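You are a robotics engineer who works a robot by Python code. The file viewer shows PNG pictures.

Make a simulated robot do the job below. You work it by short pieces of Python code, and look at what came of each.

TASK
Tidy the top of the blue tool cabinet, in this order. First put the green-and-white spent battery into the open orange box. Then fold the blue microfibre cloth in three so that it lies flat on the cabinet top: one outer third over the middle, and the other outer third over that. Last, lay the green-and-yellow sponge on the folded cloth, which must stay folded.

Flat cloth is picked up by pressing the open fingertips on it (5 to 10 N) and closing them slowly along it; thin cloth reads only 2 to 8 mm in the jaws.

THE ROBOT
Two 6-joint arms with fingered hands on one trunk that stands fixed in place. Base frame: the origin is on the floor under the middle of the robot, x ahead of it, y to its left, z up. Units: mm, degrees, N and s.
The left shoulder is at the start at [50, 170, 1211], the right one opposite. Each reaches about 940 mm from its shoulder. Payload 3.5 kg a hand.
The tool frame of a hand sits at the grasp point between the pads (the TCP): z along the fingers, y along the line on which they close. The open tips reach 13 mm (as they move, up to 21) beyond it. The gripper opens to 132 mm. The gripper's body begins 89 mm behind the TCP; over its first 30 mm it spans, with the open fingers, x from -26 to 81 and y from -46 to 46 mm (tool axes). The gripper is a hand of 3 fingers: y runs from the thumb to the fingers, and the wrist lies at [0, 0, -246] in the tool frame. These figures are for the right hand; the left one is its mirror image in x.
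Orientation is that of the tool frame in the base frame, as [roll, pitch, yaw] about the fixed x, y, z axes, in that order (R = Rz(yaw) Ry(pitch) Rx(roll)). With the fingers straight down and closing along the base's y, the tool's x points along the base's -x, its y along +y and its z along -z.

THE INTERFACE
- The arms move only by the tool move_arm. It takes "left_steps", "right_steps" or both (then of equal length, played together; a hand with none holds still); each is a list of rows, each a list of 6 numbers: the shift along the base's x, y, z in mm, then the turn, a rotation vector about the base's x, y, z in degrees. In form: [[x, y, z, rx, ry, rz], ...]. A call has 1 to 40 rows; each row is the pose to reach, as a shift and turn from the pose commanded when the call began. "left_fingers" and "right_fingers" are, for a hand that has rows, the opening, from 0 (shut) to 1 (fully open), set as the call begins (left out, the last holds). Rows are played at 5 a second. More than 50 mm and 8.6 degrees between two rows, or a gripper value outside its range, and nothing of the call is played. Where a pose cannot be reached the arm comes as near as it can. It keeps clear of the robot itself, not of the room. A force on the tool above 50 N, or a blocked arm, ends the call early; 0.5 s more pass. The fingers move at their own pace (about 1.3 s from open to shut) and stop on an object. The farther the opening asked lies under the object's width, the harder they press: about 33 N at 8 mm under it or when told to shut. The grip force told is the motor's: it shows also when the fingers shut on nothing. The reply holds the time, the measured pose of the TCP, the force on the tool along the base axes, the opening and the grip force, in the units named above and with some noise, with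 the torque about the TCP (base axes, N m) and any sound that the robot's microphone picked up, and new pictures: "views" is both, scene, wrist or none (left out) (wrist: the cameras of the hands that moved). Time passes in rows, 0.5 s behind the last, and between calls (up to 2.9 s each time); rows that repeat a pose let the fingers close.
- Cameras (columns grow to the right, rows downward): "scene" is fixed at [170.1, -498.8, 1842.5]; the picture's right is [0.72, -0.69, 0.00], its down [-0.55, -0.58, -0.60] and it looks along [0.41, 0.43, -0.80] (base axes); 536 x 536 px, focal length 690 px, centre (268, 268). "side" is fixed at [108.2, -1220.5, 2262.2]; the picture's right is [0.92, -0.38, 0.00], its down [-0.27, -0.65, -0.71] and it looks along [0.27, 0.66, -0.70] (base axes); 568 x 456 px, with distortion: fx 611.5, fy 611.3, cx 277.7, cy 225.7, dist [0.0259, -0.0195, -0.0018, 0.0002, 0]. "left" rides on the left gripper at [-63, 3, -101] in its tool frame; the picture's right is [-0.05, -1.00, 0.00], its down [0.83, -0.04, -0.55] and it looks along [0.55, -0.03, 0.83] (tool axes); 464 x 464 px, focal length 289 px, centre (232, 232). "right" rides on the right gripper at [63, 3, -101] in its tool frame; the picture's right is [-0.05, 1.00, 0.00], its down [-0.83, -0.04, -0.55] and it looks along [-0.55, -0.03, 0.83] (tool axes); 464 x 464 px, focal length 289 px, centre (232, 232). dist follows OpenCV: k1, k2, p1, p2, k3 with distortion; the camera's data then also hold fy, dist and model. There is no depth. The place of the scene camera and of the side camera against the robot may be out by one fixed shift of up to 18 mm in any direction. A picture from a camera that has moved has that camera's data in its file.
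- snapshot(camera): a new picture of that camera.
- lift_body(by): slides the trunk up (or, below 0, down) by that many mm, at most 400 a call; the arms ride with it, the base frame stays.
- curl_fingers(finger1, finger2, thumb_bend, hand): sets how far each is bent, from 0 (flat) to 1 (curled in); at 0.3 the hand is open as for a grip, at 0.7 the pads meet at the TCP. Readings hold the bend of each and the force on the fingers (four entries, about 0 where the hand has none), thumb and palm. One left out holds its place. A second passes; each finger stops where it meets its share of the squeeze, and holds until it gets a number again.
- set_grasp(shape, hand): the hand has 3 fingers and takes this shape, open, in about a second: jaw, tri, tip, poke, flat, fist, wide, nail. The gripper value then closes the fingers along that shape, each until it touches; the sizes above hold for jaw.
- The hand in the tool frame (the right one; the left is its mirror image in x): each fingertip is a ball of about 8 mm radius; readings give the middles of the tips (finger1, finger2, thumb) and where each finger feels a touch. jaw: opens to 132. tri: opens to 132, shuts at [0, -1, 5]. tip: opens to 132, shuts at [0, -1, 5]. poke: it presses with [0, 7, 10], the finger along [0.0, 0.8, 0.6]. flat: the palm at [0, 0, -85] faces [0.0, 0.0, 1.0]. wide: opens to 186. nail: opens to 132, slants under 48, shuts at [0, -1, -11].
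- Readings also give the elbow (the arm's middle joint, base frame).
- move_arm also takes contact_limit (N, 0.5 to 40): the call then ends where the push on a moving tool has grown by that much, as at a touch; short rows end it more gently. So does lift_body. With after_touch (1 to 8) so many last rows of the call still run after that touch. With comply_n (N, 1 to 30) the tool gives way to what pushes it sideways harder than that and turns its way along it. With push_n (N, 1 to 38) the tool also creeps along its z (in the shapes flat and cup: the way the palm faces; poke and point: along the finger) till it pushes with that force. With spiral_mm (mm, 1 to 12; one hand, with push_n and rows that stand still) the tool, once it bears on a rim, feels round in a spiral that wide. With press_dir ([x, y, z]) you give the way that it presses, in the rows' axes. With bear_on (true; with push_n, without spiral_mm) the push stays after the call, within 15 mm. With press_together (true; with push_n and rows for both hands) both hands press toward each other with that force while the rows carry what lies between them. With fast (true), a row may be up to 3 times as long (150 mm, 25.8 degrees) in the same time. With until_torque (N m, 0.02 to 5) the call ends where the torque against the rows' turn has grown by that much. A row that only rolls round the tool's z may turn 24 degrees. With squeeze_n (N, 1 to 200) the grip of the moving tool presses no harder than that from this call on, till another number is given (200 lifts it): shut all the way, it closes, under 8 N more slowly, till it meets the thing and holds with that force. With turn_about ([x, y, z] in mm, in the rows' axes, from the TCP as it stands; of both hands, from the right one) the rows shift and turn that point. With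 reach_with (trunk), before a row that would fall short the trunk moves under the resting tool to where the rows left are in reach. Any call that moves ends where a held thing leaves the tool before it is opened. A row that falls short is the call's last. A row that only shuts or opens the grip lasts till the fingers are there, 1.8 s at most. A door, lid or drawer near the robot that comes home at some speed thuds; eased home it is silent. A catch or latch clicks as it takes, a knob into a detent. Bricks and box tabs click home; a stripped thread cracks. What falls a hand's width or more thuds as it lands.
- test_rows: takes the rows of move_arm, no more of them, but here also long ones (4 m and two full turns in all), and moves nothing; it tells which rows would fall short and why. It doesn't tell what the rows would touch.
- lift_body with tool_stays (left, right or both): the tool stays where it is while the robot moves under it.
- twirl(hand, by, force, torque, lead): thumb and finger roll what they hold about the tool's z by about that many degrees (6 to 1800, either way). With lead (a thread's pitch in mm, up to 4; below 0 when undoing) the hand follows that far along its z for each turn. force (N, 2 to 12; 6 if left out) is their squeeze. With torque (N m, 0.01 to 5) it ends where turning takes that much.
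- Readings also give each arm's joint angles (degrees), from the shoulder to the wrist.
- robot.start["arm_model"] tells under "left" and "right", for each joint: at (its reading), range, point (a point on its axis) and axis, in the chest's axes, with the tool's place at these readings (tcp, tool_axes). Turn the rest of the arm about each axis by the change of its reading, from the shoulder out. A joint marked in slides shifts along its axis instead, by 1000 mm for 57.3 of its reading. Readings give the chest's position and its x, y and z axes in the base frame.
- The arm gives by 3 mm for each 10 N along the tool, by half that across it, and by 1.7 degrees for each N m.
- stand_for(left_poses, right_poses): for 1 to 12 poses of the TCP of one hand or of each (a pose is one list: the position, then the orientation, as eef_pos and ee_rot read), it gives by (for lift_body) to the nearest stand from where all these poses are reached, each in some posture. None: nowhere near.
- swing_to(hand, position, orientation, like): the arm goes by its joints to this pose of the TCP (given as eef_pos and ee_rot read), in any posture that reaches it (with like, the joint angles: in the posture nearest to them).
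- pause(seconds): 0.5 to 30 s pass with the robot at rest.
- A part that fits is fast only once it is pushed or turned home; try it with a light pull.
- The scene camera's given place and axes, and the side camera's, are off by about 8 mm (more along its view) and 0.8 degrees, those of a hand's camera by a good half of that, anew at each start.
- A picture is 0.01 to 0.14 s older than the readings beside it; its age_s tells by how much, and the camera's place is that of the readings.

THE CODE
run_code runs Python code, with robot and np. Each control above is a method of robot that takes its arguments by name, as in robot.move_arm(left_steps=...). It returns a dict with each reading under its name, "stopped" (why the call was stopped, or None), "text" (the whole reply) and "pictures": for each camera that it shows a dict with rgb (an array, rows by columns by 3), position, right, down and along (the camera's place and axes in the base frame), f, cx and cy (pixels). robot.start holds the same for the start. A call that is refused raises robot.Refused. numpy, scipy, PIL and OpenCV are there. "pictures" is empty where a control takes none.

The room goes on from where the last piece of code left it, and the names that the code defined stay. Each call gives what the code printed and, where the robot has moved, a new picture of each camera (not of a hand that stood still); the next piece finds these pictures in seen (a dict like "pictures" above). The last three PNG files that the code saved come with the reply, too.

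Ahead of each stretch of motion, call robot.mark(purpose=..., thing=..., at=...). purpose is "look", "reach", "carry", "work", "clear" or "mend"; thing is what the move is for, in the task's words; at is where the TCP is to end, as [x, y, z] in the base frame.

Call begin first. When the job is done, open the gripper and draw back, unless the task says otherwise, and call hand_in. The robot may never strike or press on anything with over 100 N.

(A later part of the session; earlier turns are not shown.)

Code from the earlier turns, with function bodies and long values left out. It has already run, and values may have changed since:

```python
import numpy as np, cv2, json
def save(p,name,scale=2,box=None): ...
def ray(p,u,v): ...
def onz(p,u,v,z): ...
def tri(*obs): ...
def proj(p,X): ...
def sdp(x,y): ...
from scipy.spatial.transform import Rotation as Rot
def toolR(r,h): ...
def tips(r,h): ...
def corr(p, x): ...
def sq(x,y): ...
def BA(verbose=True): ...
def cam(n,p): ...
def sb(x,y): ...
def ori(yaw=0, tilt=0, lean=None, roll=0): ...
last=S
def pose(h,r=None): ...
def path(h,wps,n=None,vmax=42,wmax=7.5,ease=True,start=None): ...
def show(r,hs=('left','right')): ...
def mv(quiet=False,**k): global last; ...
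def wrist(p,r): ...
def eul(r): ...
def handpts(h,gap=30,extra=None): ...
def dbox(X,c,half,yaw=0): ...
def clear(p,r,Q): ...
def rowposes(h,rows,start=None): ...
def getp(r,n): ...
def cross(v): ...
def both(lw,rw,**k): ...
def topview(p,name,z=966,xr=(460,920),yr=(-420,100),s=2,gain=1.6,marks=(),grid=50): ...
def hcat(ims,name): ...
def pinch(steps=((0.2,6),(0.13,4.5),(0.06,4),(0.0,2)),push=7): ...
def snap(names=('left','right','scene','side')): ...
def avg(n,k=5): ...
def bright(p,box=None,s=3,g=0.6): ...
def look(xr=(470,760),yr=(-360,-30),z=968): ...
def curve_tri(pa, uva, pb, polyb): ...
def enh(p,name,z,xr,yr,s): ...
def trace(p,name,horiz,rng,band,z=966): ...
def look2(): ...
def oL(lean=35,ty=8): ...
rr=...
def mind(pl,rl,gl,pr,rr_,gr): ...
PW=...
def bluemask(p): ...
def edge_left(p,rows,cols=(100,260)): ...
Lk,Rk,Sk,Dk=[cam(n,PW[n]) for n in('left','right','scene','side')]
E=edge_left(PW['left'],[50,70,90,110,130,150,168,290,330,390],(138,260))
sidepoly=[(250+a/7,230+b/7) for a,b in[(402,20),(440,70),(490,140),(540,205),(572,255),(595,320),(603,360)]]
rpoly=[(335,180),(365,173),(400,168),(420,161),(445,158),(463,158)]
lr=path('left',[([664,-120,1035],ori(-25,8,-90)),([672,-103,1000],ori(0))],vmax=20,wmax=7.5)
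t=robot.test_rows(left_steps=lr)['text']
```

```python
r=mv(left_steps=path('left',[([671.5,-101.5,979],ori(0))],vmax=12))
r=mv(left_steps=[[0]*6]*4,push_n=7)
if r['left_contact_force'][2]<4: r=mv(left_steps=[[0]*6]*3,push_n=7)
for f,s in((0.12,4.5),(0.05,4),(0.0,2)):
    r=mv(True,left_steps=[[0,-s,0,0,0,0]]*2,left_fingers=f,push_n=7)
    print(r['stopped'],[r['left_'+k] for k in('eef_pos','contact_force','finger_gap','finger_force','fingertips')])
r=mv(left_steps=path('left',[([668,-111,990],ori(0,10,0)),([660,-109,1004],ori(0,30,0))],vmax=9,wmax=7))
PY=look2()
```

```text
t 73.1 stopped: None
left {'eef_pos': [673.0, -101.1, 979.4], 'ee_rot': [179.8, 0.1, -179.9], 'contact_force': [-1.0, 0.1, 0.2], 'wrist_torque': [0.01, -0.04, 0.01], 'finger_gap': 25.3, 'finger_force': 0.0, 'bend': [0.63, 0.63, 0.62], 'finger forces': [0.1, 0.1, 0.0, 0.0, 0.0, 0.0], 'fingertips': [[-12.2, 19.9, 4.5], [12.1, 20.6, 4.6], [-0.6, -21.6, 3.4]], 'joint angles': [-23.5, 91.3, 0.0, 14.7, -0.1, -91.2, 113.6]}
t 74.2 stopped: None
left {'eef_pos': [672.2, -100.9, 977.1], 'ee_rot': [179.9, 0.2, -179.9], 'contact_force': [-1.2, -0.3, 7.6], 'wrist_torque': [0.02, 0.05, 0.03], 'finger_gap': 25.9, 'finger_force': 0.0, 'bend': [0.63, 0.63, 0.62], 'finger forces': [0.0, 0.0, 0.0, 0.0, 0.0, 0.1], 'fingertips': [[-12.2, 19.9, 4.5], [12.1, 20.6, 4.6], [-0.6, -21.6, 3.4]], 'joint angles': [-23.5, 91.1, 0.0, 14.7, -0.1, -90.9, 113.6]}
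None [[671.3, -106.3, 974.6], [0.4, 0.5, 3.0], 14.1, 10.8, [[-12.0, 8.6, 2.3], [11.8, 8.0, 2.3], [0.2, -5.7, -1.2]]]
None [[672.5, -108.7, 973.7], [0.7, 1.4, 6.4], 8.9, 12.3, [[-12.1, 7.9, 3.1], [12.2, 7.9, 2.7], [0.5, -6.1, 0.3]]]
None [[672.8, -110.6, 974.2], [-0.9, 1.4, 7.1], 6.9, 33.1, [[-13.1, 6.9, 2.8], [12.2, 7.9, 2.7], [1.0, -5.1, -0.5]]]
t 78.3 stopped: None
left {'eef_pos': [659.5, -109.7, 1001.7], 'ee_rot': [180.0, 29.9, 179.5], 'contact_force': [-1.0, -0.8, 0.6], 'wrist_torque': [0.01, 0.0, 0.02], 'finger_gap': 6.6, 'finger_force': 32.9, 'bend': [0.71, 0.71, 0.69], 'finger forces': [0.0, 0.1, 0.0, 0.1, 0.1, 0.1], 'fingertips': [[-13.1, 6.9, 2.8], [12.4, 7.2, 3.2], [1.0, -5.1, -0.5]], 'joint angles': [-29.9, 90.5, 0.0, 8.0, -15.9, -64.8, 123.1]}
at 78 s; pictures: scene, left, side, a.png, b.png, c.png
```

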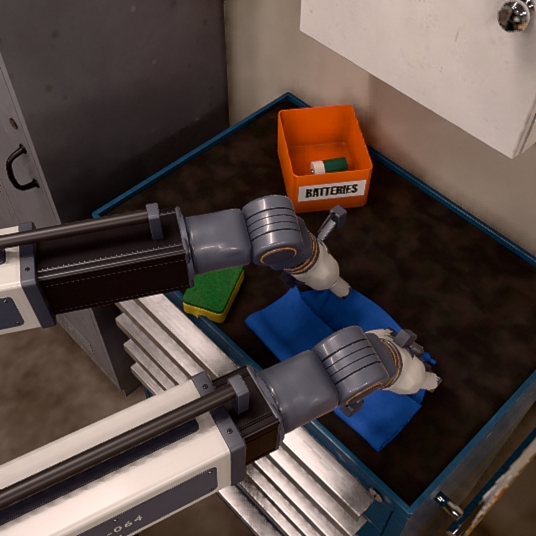

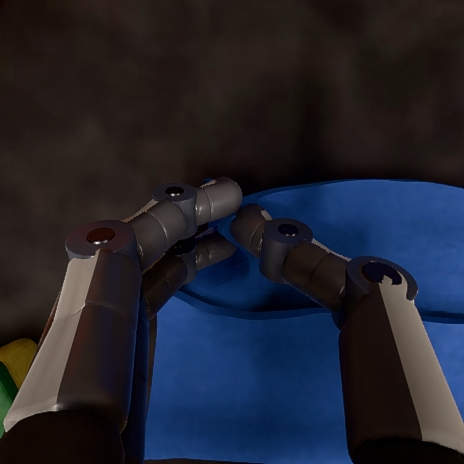

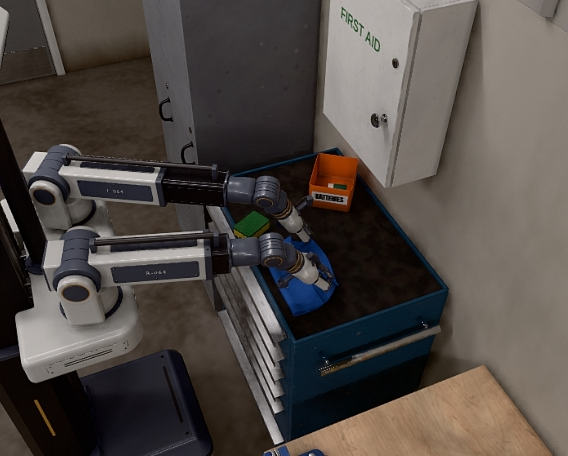

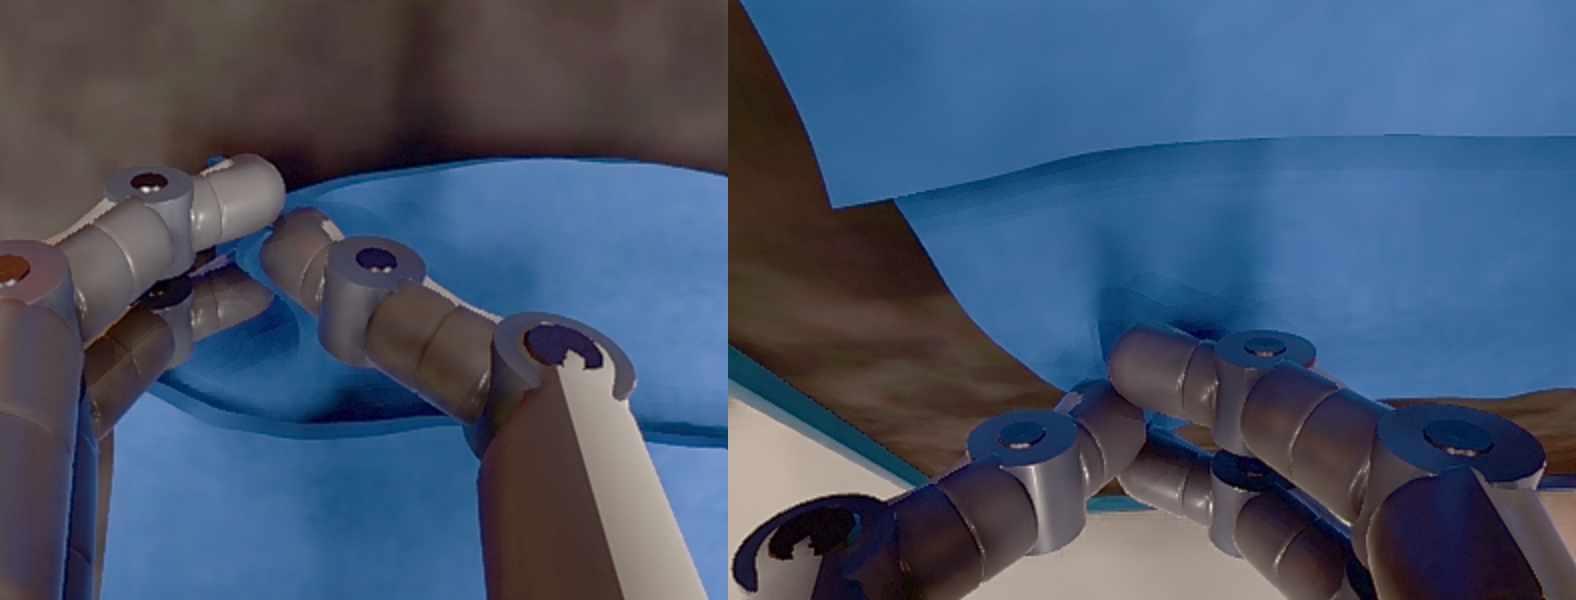

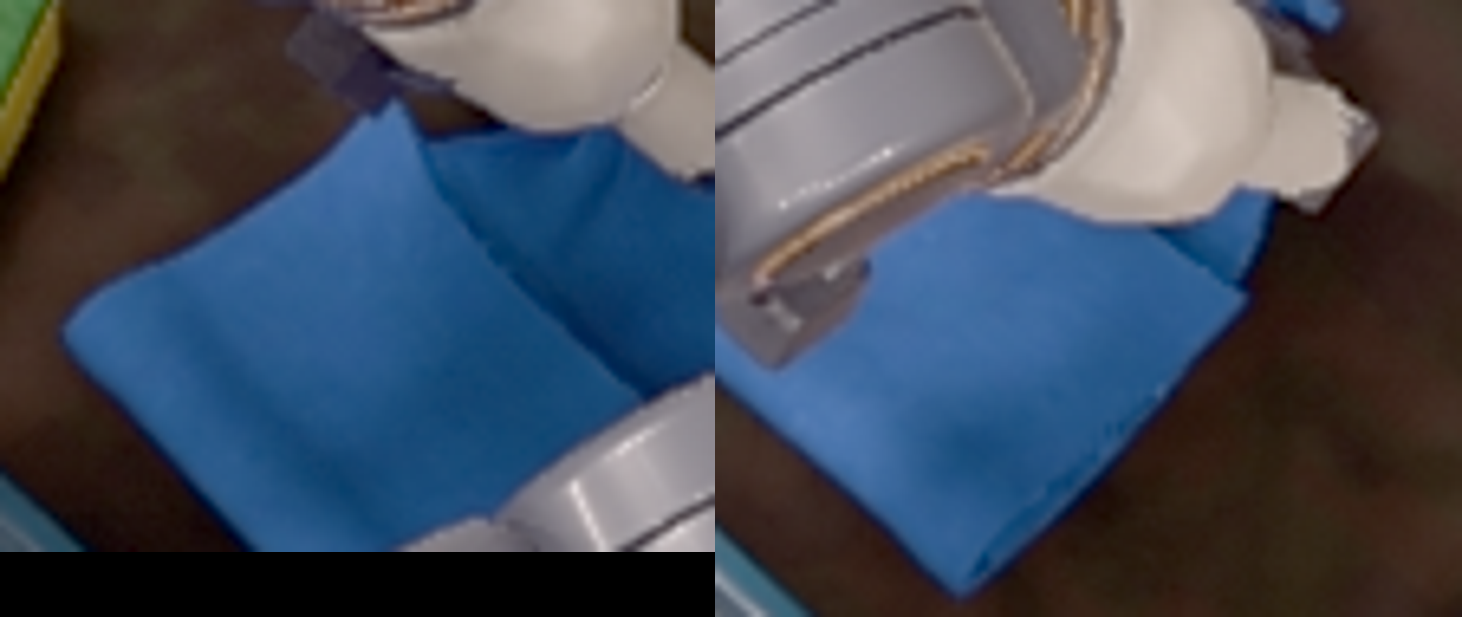

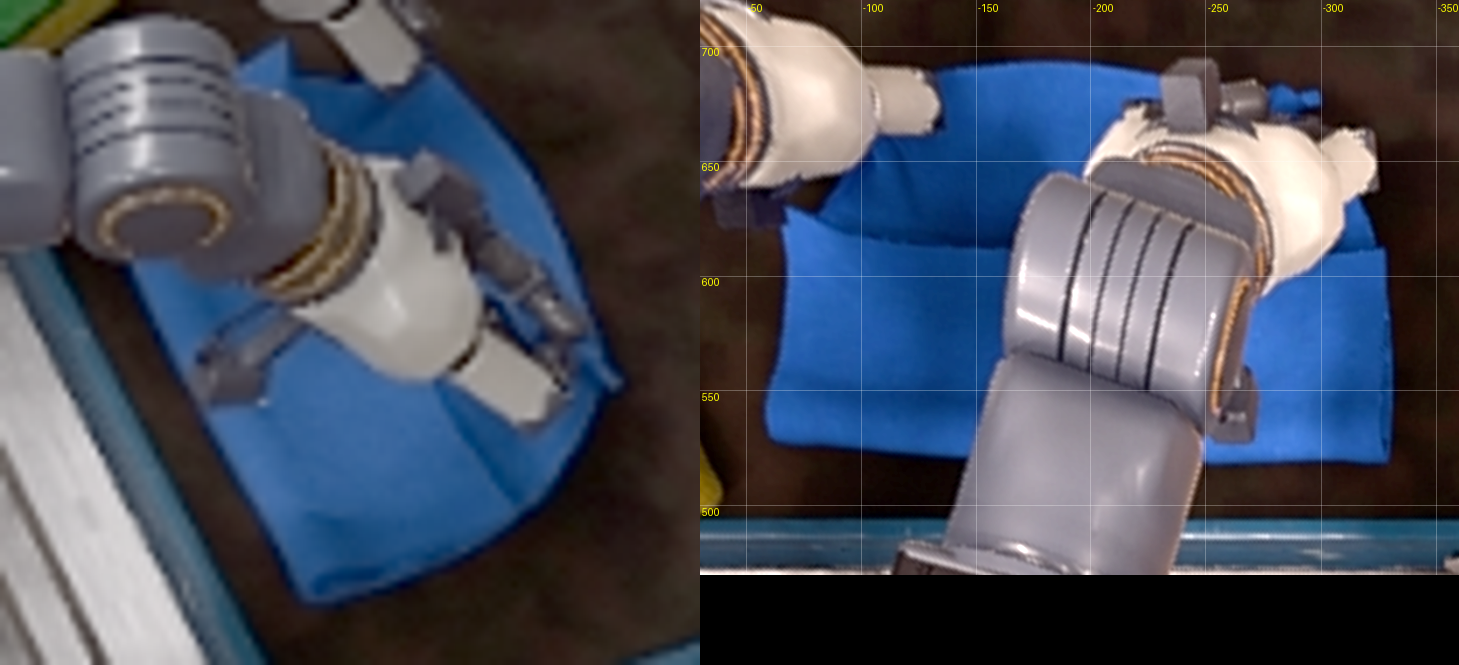

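```python
robot.mark(purpose='work',thing='blue microfibre cloth',at=[680,-104,998])
lr,rr=both([([738,-104,999],ori(0,34,0))],[([744,-289,999],ori(0,34,0))],vmax=14,wmax=5)
t=robot.test_rows(left_steps=lr,right_steps=rr)['text'];print(len(lr),t)
def look3():
    P={n:avg(n,4) for n in('left','right','scene','side')}
    hcat([bright(P['left'],(100,100,464,400),2,0.55),bright(P['right'],(40,0,464,300),2,0.55)],'a.png')
    hcat([bright(P['scene'],(270,220,380,320),6.5,0.6),bright(P['scene'],(375,310,490,420),6.5,0.6)],'b.png')
    hcat([bright(P['side'],(275,220,375,315),7,0.6),topview(P['scene'],'scene',z=970,xr=(550,800),yr=(-360,-30),s=2.3)],'c.png')
    return P
if t.startswith('every row'):
    r=mv(left_steps=lr,right_steps=rr)
    PZ=look3()
```

```text
9 every row is in reach
left fingertips at the last pose, as now bent (base frame): [[750.0, -97.0, 1003.0], [730.0, -97.0, 990.0], [738.0, -109.0, 999.0]]
right fingertips at the last pose, as now bent (base frame): [[735.0, -283.0, 990.0], [755.0, -283.0, 1003.0], [744.0, -293.0, 998.0]]
t 80.7 stopped: None
left {'eef_pos': [737.9, -104.6, 999.7], 'ee_rot': [-179.9, 34.0, -179.8], 'contact_force': [0.1, 0.4, 0.3], 'wrist_torque': [0.0, 0.01, 0.02], 'finger_gap': 6.6, 'finger_force': 32.9, 'bend': [0.71, 0.71, 0.69], 'finger forces': [0.0, 0.1, 0.1, 0.0, 0.1, 0.0], 'fingertips': [[-13.1, 6.9, 2.8], [12.4, 7.2, 3.2], [1.0, -5.1, -0.5]], 'joint angles': [-26.5, 89.4, 0.0, 11.1, -16.9, -59.3, 121.4]}
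right {'eef_pos': [743.5, -287.2, 998.5], 'ee_rot': [179.7, 34.1, 179.8], 'contact_force': [-0.6, 1.5, -0.6], 'wrist_torque': [0.03, 0.01, -0.02], 'finger_gap': 3.8, 'finger_force': 33.2, 'bend': [0.72, 0.72, 0.7], 'finger forces': [0.0, 0.0, 0.0, 0.0, 0.0, 0.1], 'fingertips': [[12.2, 5.5, 3.5], [-12.4, 4.7, 3.0], [-0.5, -4.6, 1.4]], 'joint angles': [12.0, 89.3, 0.0, 8.4, 8.3, -56.0, -104.6]}
at 81 s; pictures: scene, right, left, side, a.png, b.png, c.png
```

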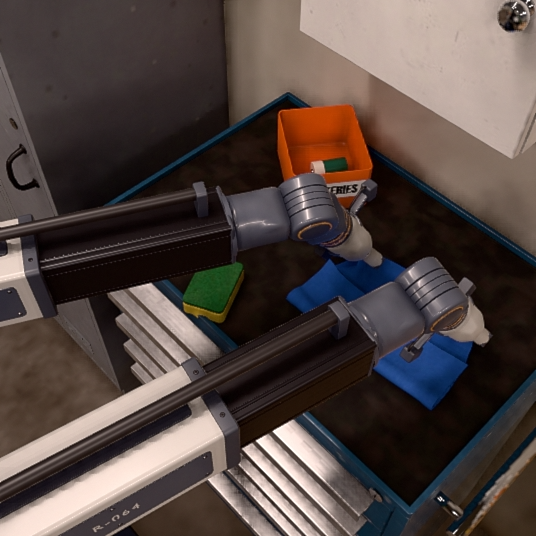

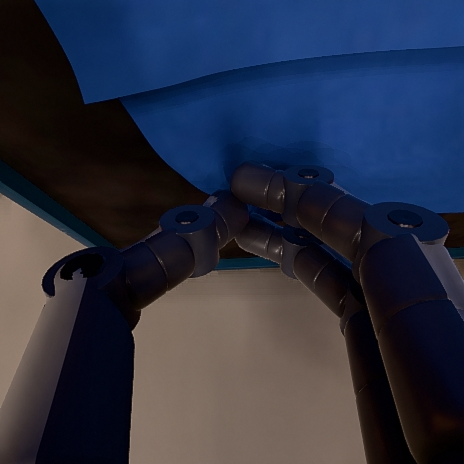

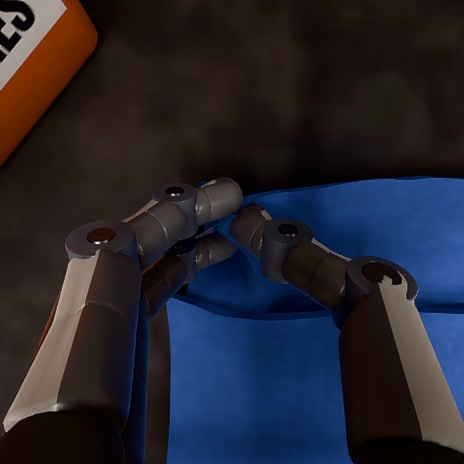

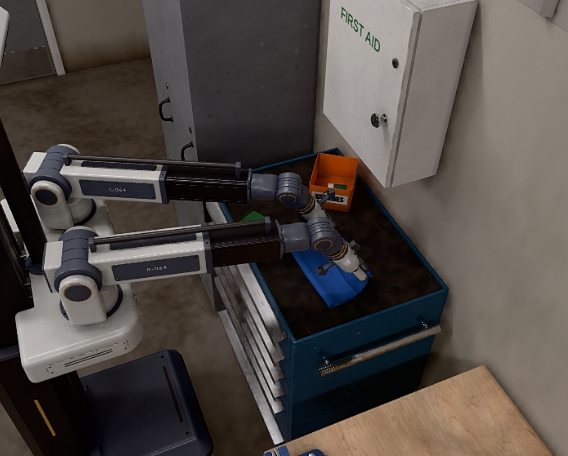

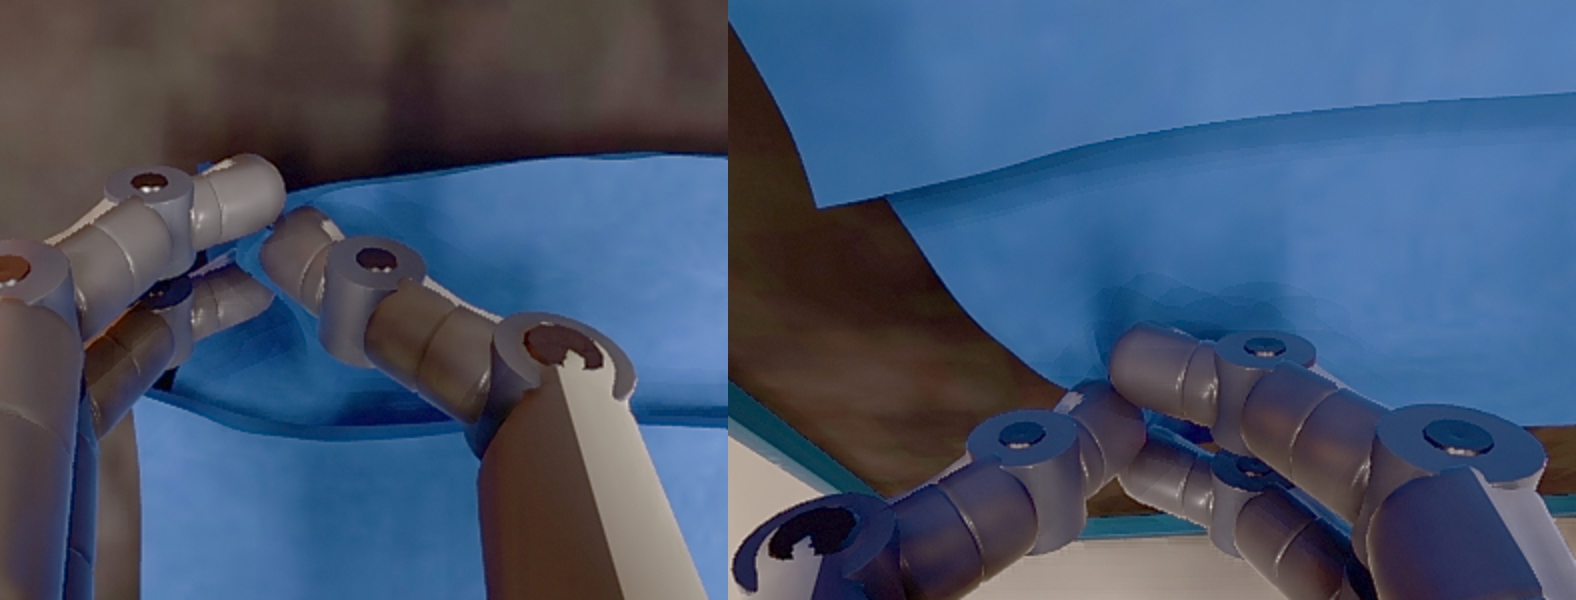

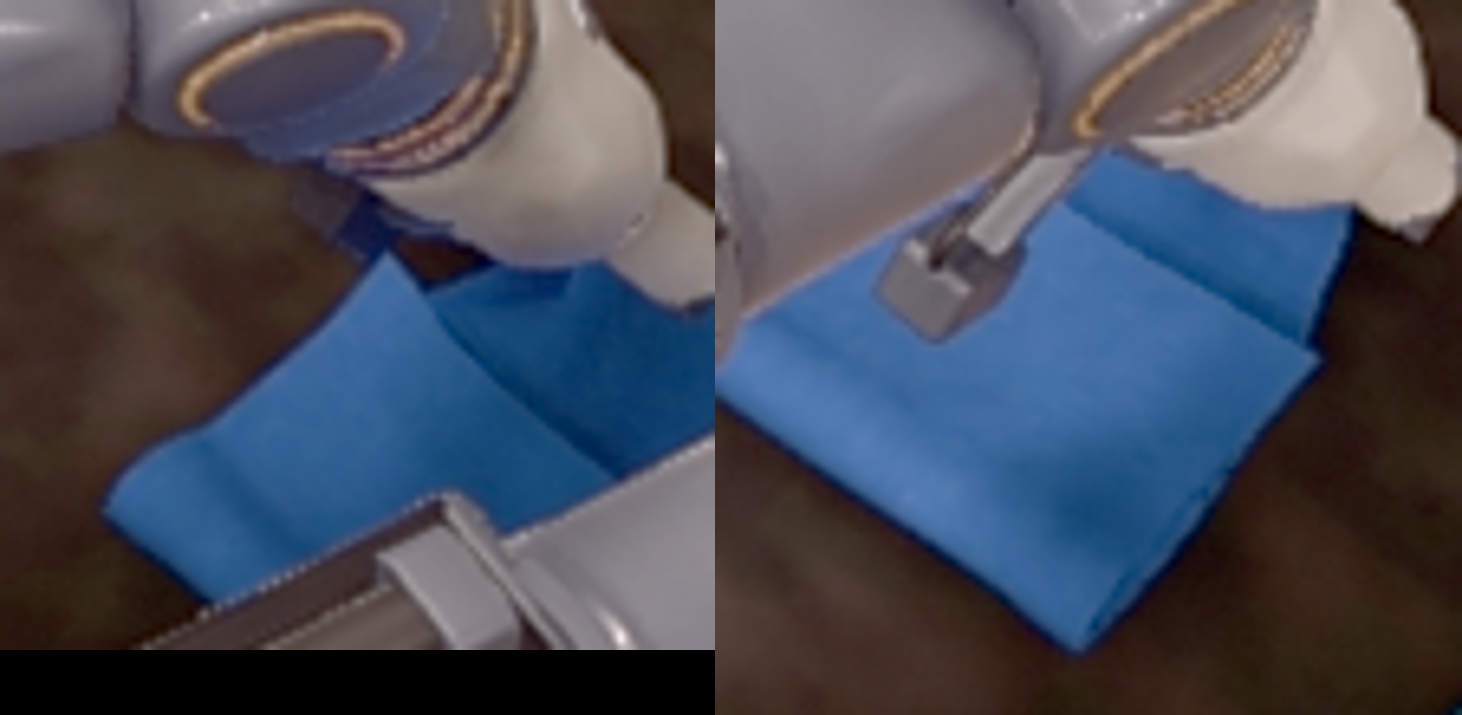

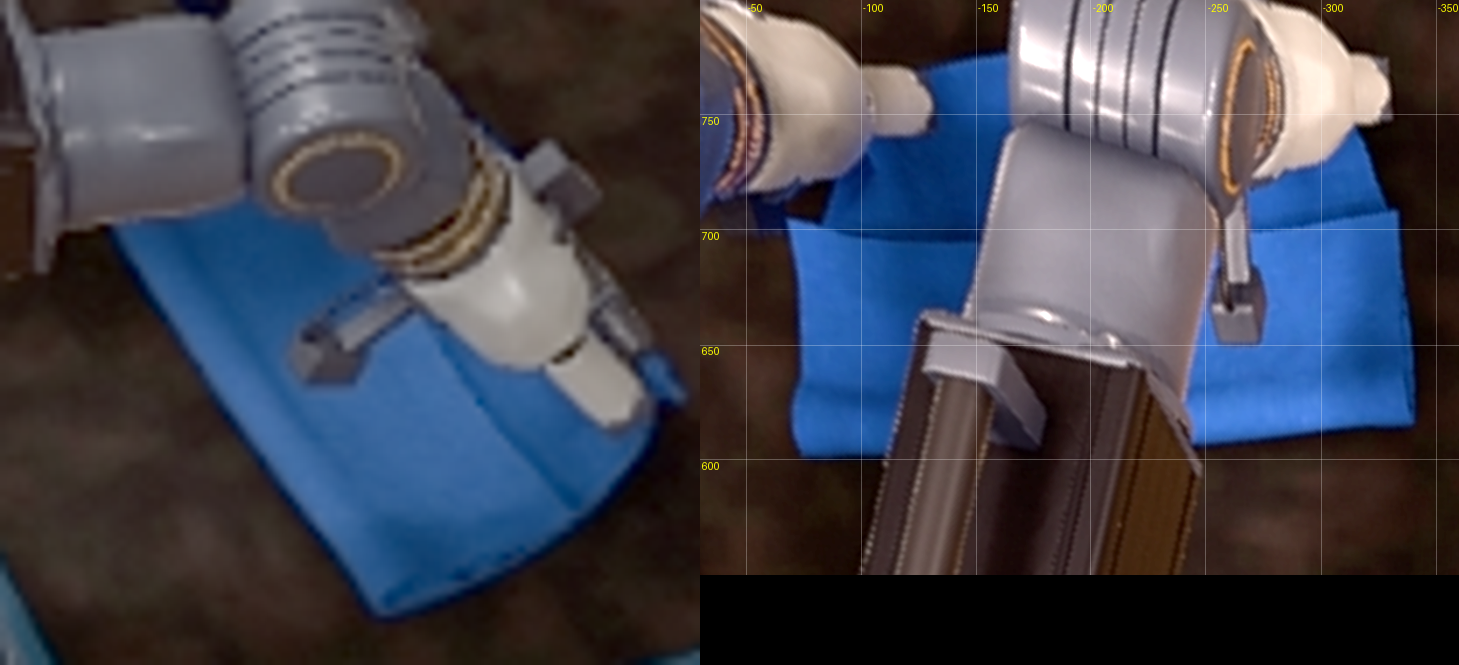

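```python
lr,rr=both([([713,-109,1015],ori(1,50,1)),([688,-114,1011],ori(2,62,2))],[([721,-292,1015],ori(1,48,1)),([697,-297,1011],ori(2,58,2))],vmax=11,wmax=5.5)
t=robot.test_rows(left_steps=lr,right_steps=rr)['text'];print(len(lr),t)
if t.startswith('every row'):
    r=mv(left_steps=lr,right_steps=rr)
    PA2=look3()
```

```text
6 every row is in reach
left fingertips at the last pose, as now bent (base frame): [[696.0, -106.0, 1019.0], [685.0, -107.0, 998.0], [688.0, -119.0, 1010.0]]
right fingertips at the last pose, as now bent (base frame): [[693.0, -293.0, 1000.0], [706.0, -292.0, 1020.0], [698.0, -303.0, 1011.0]]
t 82.2 stopped: stopped in row 5 (right hand): the held thing left the tool; the commanded pose is now the measured one
left {'eef_pos': [719.3, -106.8, 1010.9], 'ee_rot': [179.7, 46.9, -179.3], 'contact_force': [-0.1, -0.2, -0.1], 'wrist_torque': [0.0, 0.05, 0.01], 'finger_gap': 6.2, 'finger_force': 33.0, 'bend': [0.71, 0.71, 0.7], 'finger forces': [0.0, 0.0, 0.1, 0.1, 0.0, 0.0], 'fingertips': [[-13.1, 6.9, 2.8], [12.4, 7.2, 3.2], [1.0, -5.1, -0.5]], 'joint angles': [-29.8, 86.9, 0.0, 8.2, -30.1, -48.4, 132.9]}
right {'eef_pos': [725.9, -291.1, 1015.9], 'ee_rot': [-179.8, 45.6, -178.8], 'contact_force': [-0.7, -0.3, 0.3], 'wrist_torque': [-0.01, 0.0, 0.03], 'finger_gap': 0.0, 'finger_force': 32.7, 'bend': [0.74, 0.75, 0.78], 'finger forces': [0.0, 0.0, 0.0, 0.0, 0.0, 0.1], 'fingertips': [[11.8, 1.5, 1.5], [-12.0, -3.2, 0.0], [0.6, 3.3, -2.0]], 'joint angles': [13.9, 87.5, 0.0, 5.3, 15.1, -43.7, -111.6]}
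at 82 s; pictures: scene, right, left, side, a.png, b.png, c.png
```

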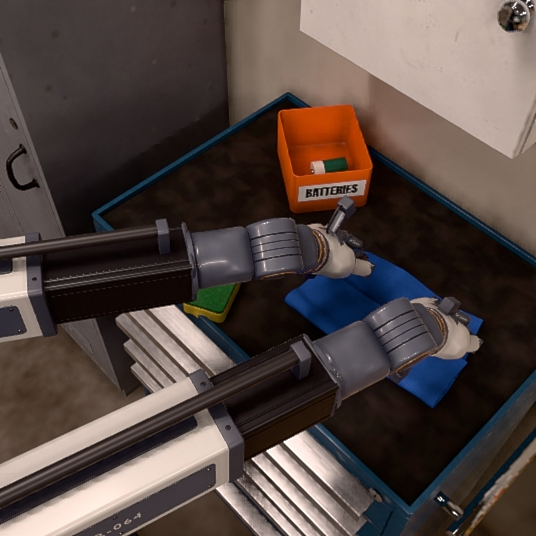

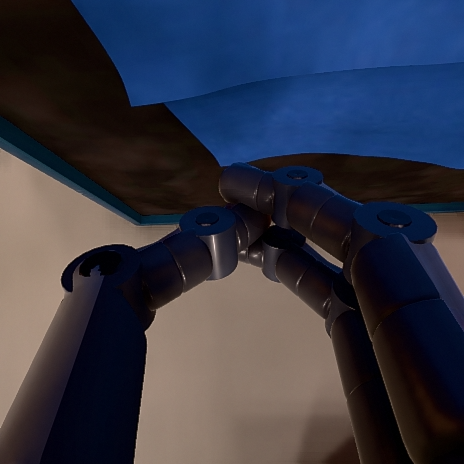

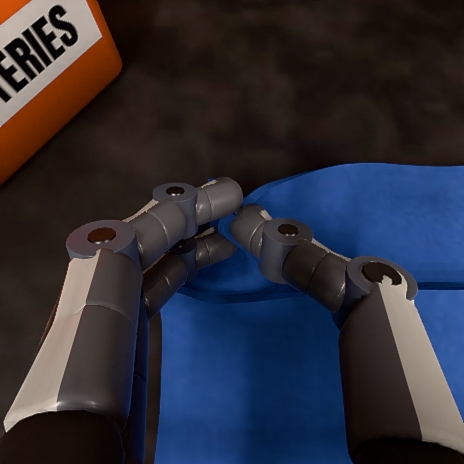

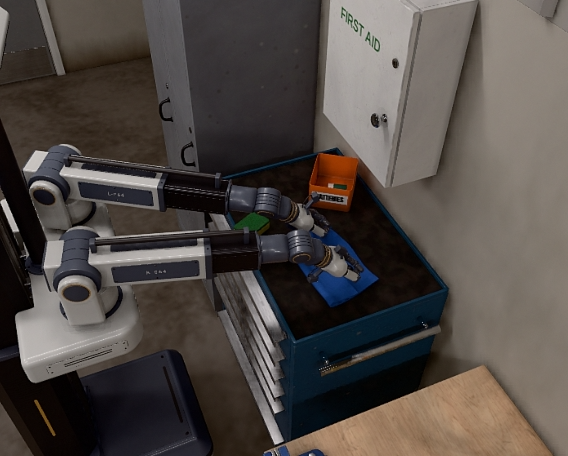

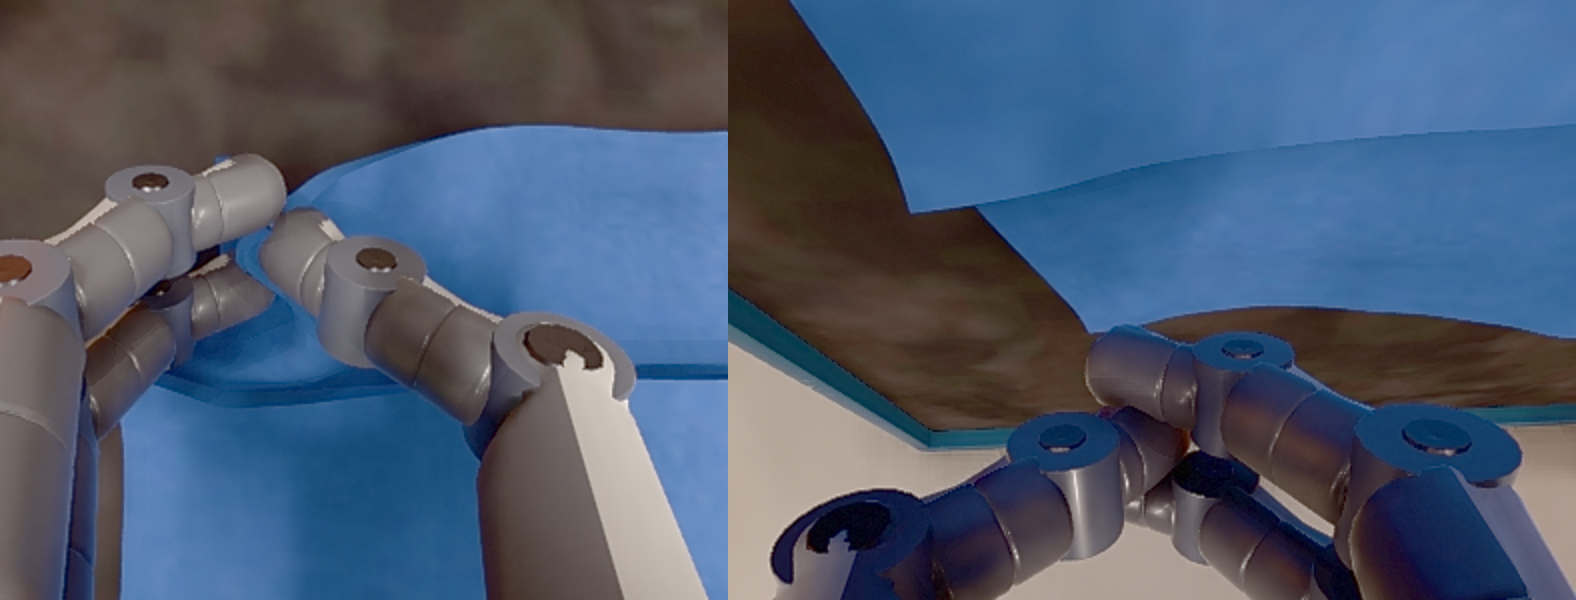

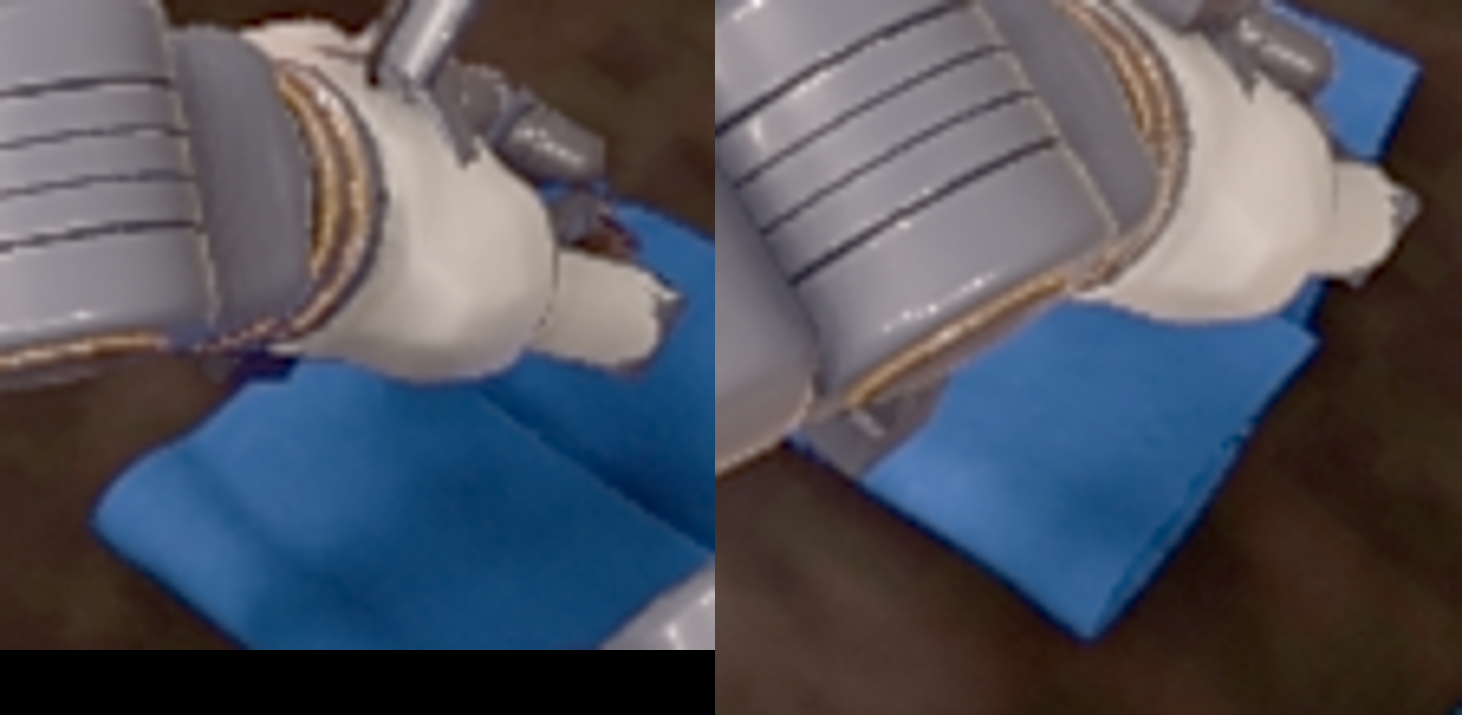

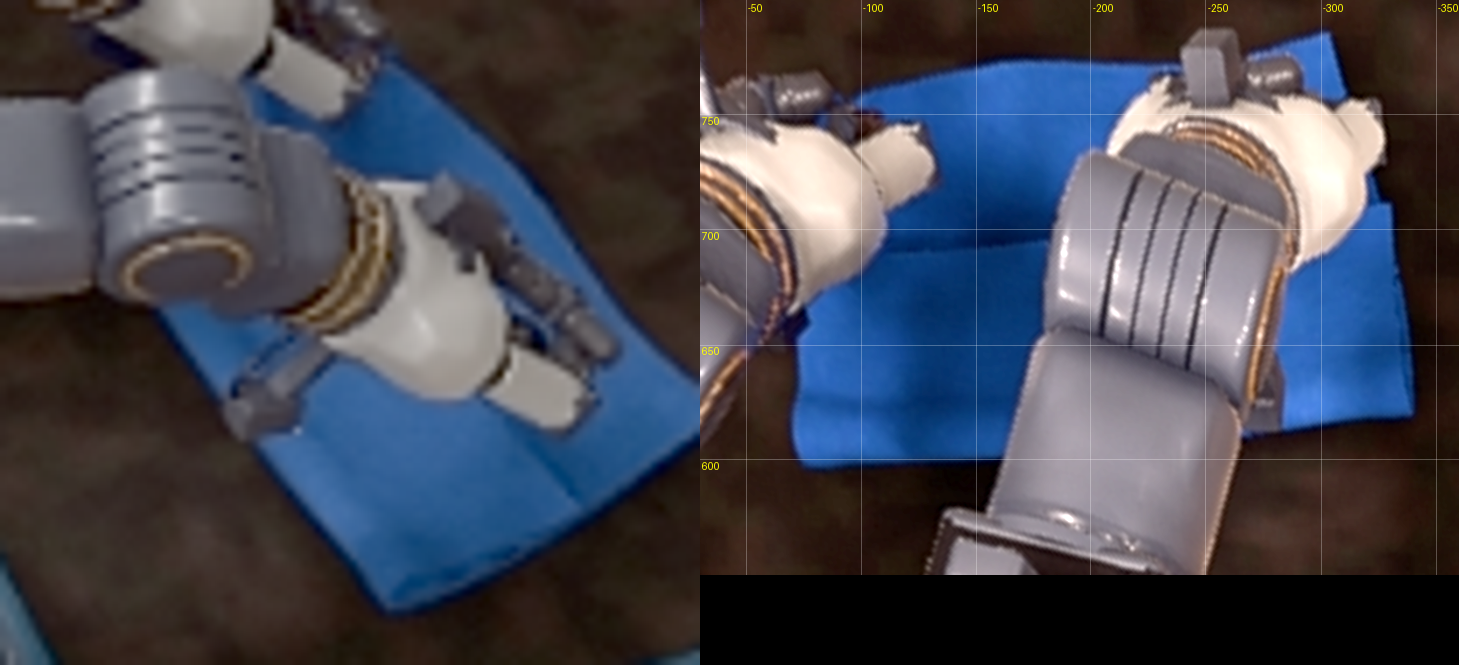

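```python
def sim(k,phi,a1,a2,damp,model='lin',T=40):
    # units: cell length 1, node weight 1, g 1. fixed node 5 at 0; cloth runs to +x when open. angles measured from +x
    th=np.radians([phi,180-a1,180-a2]);w=np.zeros(3);m=np.array([1.5,1,.5]);dt=0.01
    f=(lambda x:x) if model=='lin' else (lambda x:np.sin(x/2)*2)
    cum=np.array([m[i:].sum() for i in range(3)]);C=np.array([[cum[max(i,j)] for j in range(3)] for i in range(3)])
    for s in range(int(T/dt)):
        d=th[:,None]-th[None];M=C*np.cos(d);z=np.cumsum(np.sin(th));x=np.cumsum(np.cos(th));vz=np.cumsum(np.cos(th)*w)
        fl=np.where(x<1.0,[0,0.25,0.25],0.);fz=-m+np.maximum(0,(fl-z)*300-8*vz)*(z<fl)
        Q=np.cos(th)*np.cumsum(fz[::-1])[::-1]
        h=np.array([2*k*f(th[0]),k*f(th[1]-th[0]),k*f(th[2]-th[1])]);Q+=-h+np.r_[h[1:],0]
        Q-=(C*np.sin(d))@(w*w)+damp*M@w
        w+=dt*np.linalg.solve(M,Q);th+=dt*w
    x=np.cumsum(np.cos(th))
    return 'F' if x[2]<x[1]<x[0] else ('h' if x[1]<x[0] else 'o')
for k in(0.2,0.3,0.45,0.6):
    print('k',k)
    for phi,a1 in((0,15),(0,40),(30,0),(30,25),(60,-10),(60,10),(90,-20)):
        print('  phi',phi,'a1',a1,[(rot,sim(k,phi,a1,180-rot,0.2,T=20)+sim(k,phi,a1,180-rot,2,T=25)) for rot in(20,45,60,75,90)])
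```

```text
k 0.2
  phi 0 a1 15 [(20, 'FF'), (45, 'FF'), (60, 'FF'), (75, 'FF'), (90, 'FF')]
  phi 0 a1 40 [(20, 'FF'), (45, 'FF'), (60, 'FF'), (75, 'FF'), (90, 'FF')]
  phi 30 a1 0 [(20, 'FF'), (45, 'FF'), (60, 'FF'), (75, 'FF'), (90, 'FF')]
  phi 30 a1 25 [(20, 'FF'), (45, 'FF'), (60, 'FF'), (75, 'FF'), (90, 'FF')]
  phi 60 a1 -10 [(20, 'FF'), (45, 'FF'), (60, 'FF'), (75, 'FF'), (90, 'FF')]
  phi 60 a1 10 [(20, 'FF'), (45, 'FF'), (60, 'FF'), (75, 'FF'), (90, 'FF')]
  phi 90 a1 -20 [(20, 'FF'), (45, 'FF'), (60, 'FF'), (75, 'FF'), (90, 'FF')]
k 0.3
  phi 0 a1 15 [(20, 'FF'), (45, 'FF'), (60, 'FF'), (75, 'FF'), (90, 'FF')]
  phi 0 a1 40 [(20, 'oo'), (45, 'FF'), (60, 'FF'), (75, 'FF'), (90, 'FF')]
  phi 30 a1 0 [(20, 'FF'), (45, 'FF'), (60, 'FF'), (75, 'FF'), (90, 'FF')]
  phi 30 a1 25 [(20, 'oF'), (45, 'FF'), (60, 'FF'), (75, 'FF'), (90, 'FF')]
  phi 60 a1 -10 [(20, 'FF'), (45, 'FF'), (60, 'FF'), (75, 'FF'), (90, 'FF')]
  phi 60 a1 10 [(20, 'FF'), (45, 'FF'), (60, 'FF'), (75, 'FF'), (90, 'FF')]
  phi 90 a1 -20 [(20, 'oF'), (45, 'FF'), (60, 'FF'), (75, 'FF'), (90, 'FF')]
k 0.45
  phi 0 a1 15 [(20, 'oo'), (45, 'oF'), (60, 'oF'), (75, 'FF'), (90, 'FF')]
  phi 0 a1 40 [(20, 'oo'), (45, 'oo'), (60, 'oo'), (75, 'oo'), (90, 'FF')]
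  phi 30 a1 0 [(20, 'oo'), (45, 'FF'), (60, 'FF'), (75, 'FF'), (90, 'oF')]
  phi 30 a1 25 [(20, 'oo'), (45, 'oo'), (60, 'oo'), (75, 'oF'), (90, 'oF')]
  phi 60 a1 -10 [(20, 'oF'), (45, 'oF'), (60, 'oF'), (75, 'oF'), (90, 'oF')]
  phi 60 a1 10 [(20, 'oF'), (45, 'oF'), (60, 'oF'), (75, 'oF'), (90, 'oF')]
  phi 90 a1 -20 [(20, 'oF'), (45, 'oF'), (60, 'oF'), (75, 'FF'), (90, 'FF')]
k 0.6
  phi 0 a1 15 [(20, 'oo'), (45, 'oo'), (60, 'oo'), (75, 'oo'), (90, 'oF')]
  phi 0 a1 40 [(20, 'oo'), (45, 'oo'), (60, 'oo'), (75, 'oo'), (90, 'oo')]
  phi 30 a1 0 [(20, 'oo'), (45, 'oo'), (60, 'oo'), (75, 'oo'), (90, 'oF')]
  phi 30 a1 25 [(20, 'oo'), (45, 'oo'), (60, 'oo'), (75, 'oo'), (90, 'oo')]
  phi 60 a1 -10 [(20, 'oo'), (45, 'oo'), (60, 'oo'), (75, 'oF'), (90, 'oF')]
  phi 60 a1 10 [(20, 'oo'), (45, 'oo'), (60, 'oo'), (75, 'oo'), (90, 'oF')]
  phi 90 a1 -20 [(20, 'oF'), (45, 'oF'), (60, 'oF'), (75, 'oF'), (90, 'oF')]
at 82 s; pictures: none, as the robot has not moved
```

```python
Sk,Dk=cam('scene',PA2['scene']),cam('side',PA2['side'])
print([onz(Sk,375+(a-715)/6.5,310+b/6.5,965).round(1) for a,b in[(1421,67),(1350,35),(1285,3),(1380,158)]])
robot.mark(purpose='mend',thing='blue microfibre cloth',at=[768,-273,977])
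rr=path('right',[([748,-282,1014],ori(5,26,5,4)),([766,-274,998],ori(8,11,8,7))],vmax=14,wmax=7)
print([clear(p,r_,handpts('right',25))['fa'] for p,r_ in rowposes('right',rr)])
t=robot.test_rows(right_steps=rr)['text'];print(len(rr),t)
if t.startswith('every row'):
    r=mv(right_steps=rr,right_fingers=0.2)
    PB2=avg('right',3);mk=tips(last,'right');print(mk)
    hcat([topview(PB2,'right',z=965,xr=(690,830),yr=(-350,-200),s=5,marks=mk,grid=20),topview(avg('scene',3),'scene',z=965,xr=(690,830),yr=(-350,-200),s=5,marks=mk,grid=20)],'a.png')
```

```text
[array([ 789.8, -302.8,  965. ]), array([ 785.2, -286.3,  965. ]), array([ 781.5, -270.7,  965. ]), array([ 763.1, -310.8,  965. ])]
[172, 151, 118, 82, 52, 33]
6 every row is in reach
right fingertips at the last pose, as now bent (base frame): [[754.0, -275.0, 992.0], [777.0, -277.0, 998.0], [764.0, -272.0, 999.0]]
t 83.9 stopped: None
right {'eef_pos': [765.9, -275.9, 995.7], 'ee_rot': [173.1, 10.8, -172.1], 'contact_force': [-0.4, 0.3, 0.1], 'wrist_torque': [-0.01, 0.02, 0.01], 'finger_gap': 26.3, 'finger_force': 0.2, 'bend': [0.62, 0.62, 0.62], 'finger forces': [0.0, 0.1, 0.0, 0.1, 0.1, 0.1], 'fingertips': [[12.6, 20.9, 5.3], [-11.9, 20.7, 5.0], [0.0, -21.6, 4.6]], 'joint angles': [11.7, 92.3, 0.0, 15.4, 10.1, -84.6, -110.6]}
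[[ 751.21189117 -256.34788671  990.63696487]
 [ 775.03095459 -253.27955879  995.49675717]
 [ 770.1005658  -296.40821827  988.66521283]]
at 84 s; pictures: scene, right, side, a.png
```

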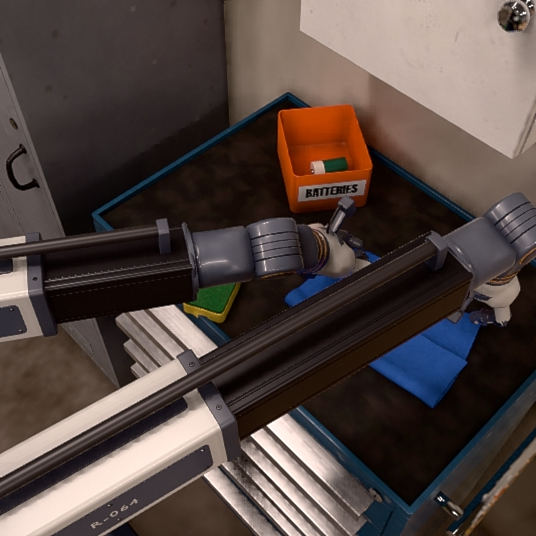

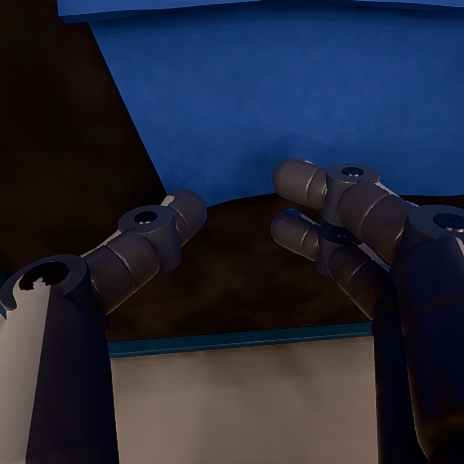

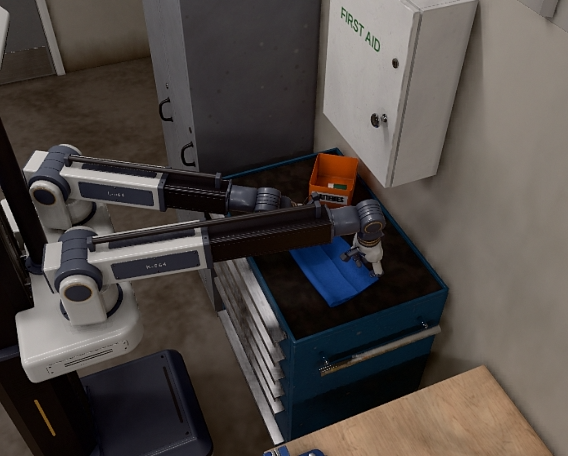

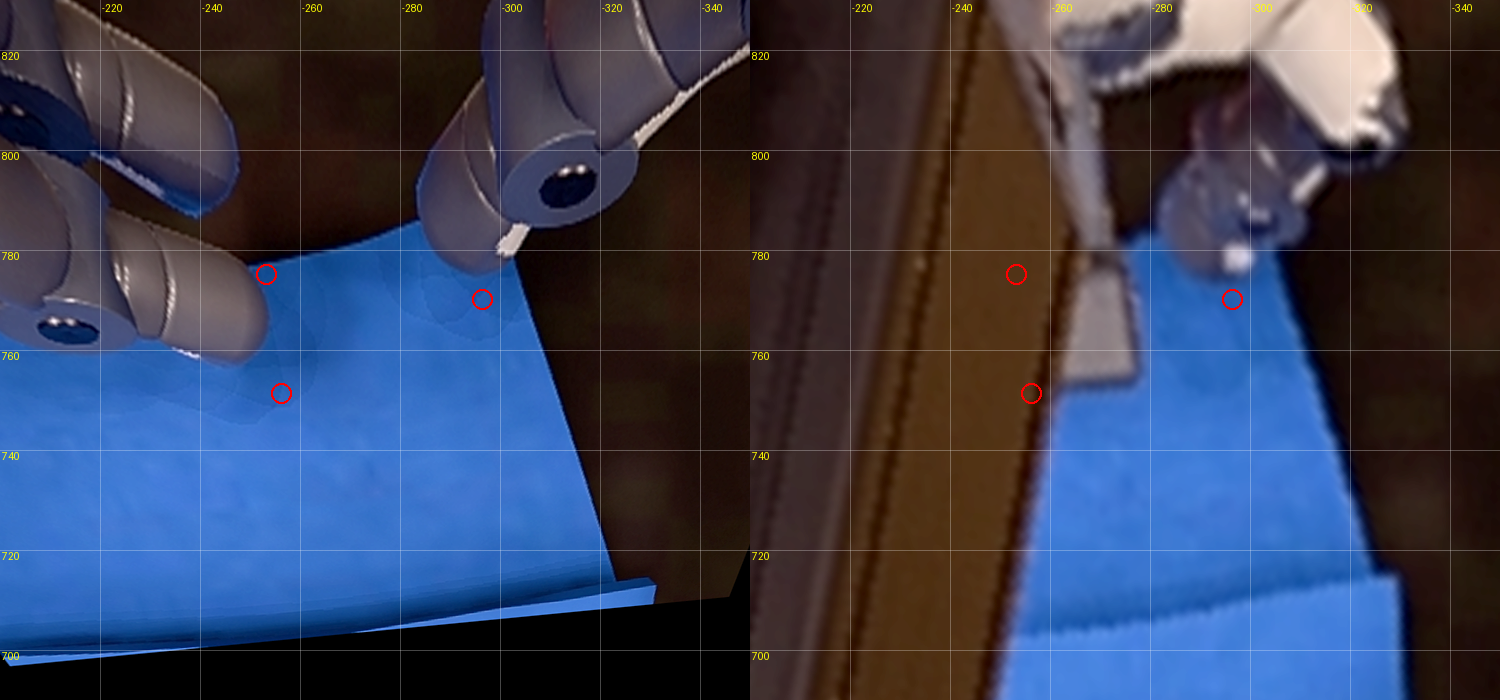

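```python
r=mv(right_steps=path('right',[([770,-269,980],ori(10,11,10,5))],vmax=10))
r=mv(right_steps=[[0]*6]*4,push_n=7)
if r['right_contact_force'][2]<4: r=mv(right_steps=[[0]*6]*3,push_n=7)
e=np.array([-np.sin(np.radians(10)),np.cos(np.radians(10)),0]);ax=np.array([np.cos(np.radians(10)),np.sin(np.radians(10)),0])
for f,s,ro in((0.13,4.5,3),(0.055,4,3),(0.0,2,0)):
    r=mv(True,right_steps=[[*(e*s).round(2),*(ax*ro).round(2)]]*2,right_fingers=f,push_n=7)
    print(r['stopped'],[r['right_'+k] for k in('eef_pos','contact_force','finger_gap','finger_force','fingertips')])
p,_=pose('right')
r=mv(right_steps=path('right',[(p+[-4,-2,13],ori(9,18,9,9)),([750,-268,1006],ori(6,34,6,6))],vmax=9,wmax=7))
PC2=look3()
```

```text
t 84.6 stopped: None
right {'eef_pos': [769.0, -266.8, 979.7], 'ee_rot': [174.9, 11.0, -169.9], 'contact_force': [0.2, -0.3, 1.1], 'wrist_torque': [0.03, 0.0, -0.01], 'finger_gap': 26.4, 'finger_force': 0.0, 'bend': [0.62, 0.62, 0.62], 'finger forces': [0.1, 0.1, 0.0, 0.0, 0.0, 0.0], 'fingertips': [[12.6, 20.9, 5.3], [-11.9, 20.7, 5.0], [0.0, -21.6, 4.6]], 'joint angles': [10.6, 91.0, 0.0, 15.3, 8.7, -82.5, -111.6]}
t 85.7 stopped: None
right {'eef_pos': [769.1, -266.9, 977.6], 'ee_rot': [175.2, 11.2, -170.1], 'contact_force': [-1.2, -1.0, 7.1], 'wrist_torque': [-0.12, 0.0, 0.01], 'finger_gap': 27.3, 'finger_force': 0.0, 'bend': [0.62, 0.62, 0.62], 'finger forces': [0.1, 0.0, 0.0, 0.0, 0.0, 0.1], 'fingertips': [[12.6, 20.9, 5.3], [-11.9, 20.7, 5.0], [0.0, -22.3, 3.0]], 'joint angles': [10.5, 90.7, 0.0, 15.3, 8.4, -82.0, -111.5]}
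None [[767.9, -262.3, 974.3], [0.4, 1.3, 0.9], 12.2, 12.0, [[12.5, 5.9, 1.2], [-11.9, 2.8, -0.1], [0.3, -1.5, -3.7]]]
None [[768.4, -258.7, 975.5], [0.4, -0.7, 6.8], 4.9, 1.4, [[11.9, 6.9, 5.1], [-12.3, 9.1, 4.7], [0.0, -5.8, 0.8]]]
None [[767.7, -256.2, 974.8], [1.0, 1.0, 2.9], 0.7, 32.8, [[12.1, 2.1, 1.8], [-12.0, -4.1, -1.5], [-0.4, 3.8, -3.0]]]
t 89.8 stopped: stopped in row 4 (right hand): the held thing left the tool; the commanded pose is now the measured one
right {'eef_pos': [765.1, -256.9, 983.9], 'ee_rot': [170.4, 16.7, -170.8], 'contact_force': [-1.4, -0.1, -0.6], 'wrist_torque': [-0.05, -0.01, -0.01], 'finger_gap': 0.0, 'finger_force': 32.9, 'bend': [0.73, 0.77, 0.77], 'finger forces': [0.0, 0.0, 0.0, 0.0, 0.1, 0.0], 'fingertips': [[11.5, 0.7, 2.8], [-11.8, -6.6, -1.1], [0.1, 4.1, -2.0]], 'joint angles': [12.1, 90.6, 0.0, 14.1, 15.3, -78.8, -114.0]}
at 90 s; pictures: scene, right, side, a.png, b.png, c.png
```

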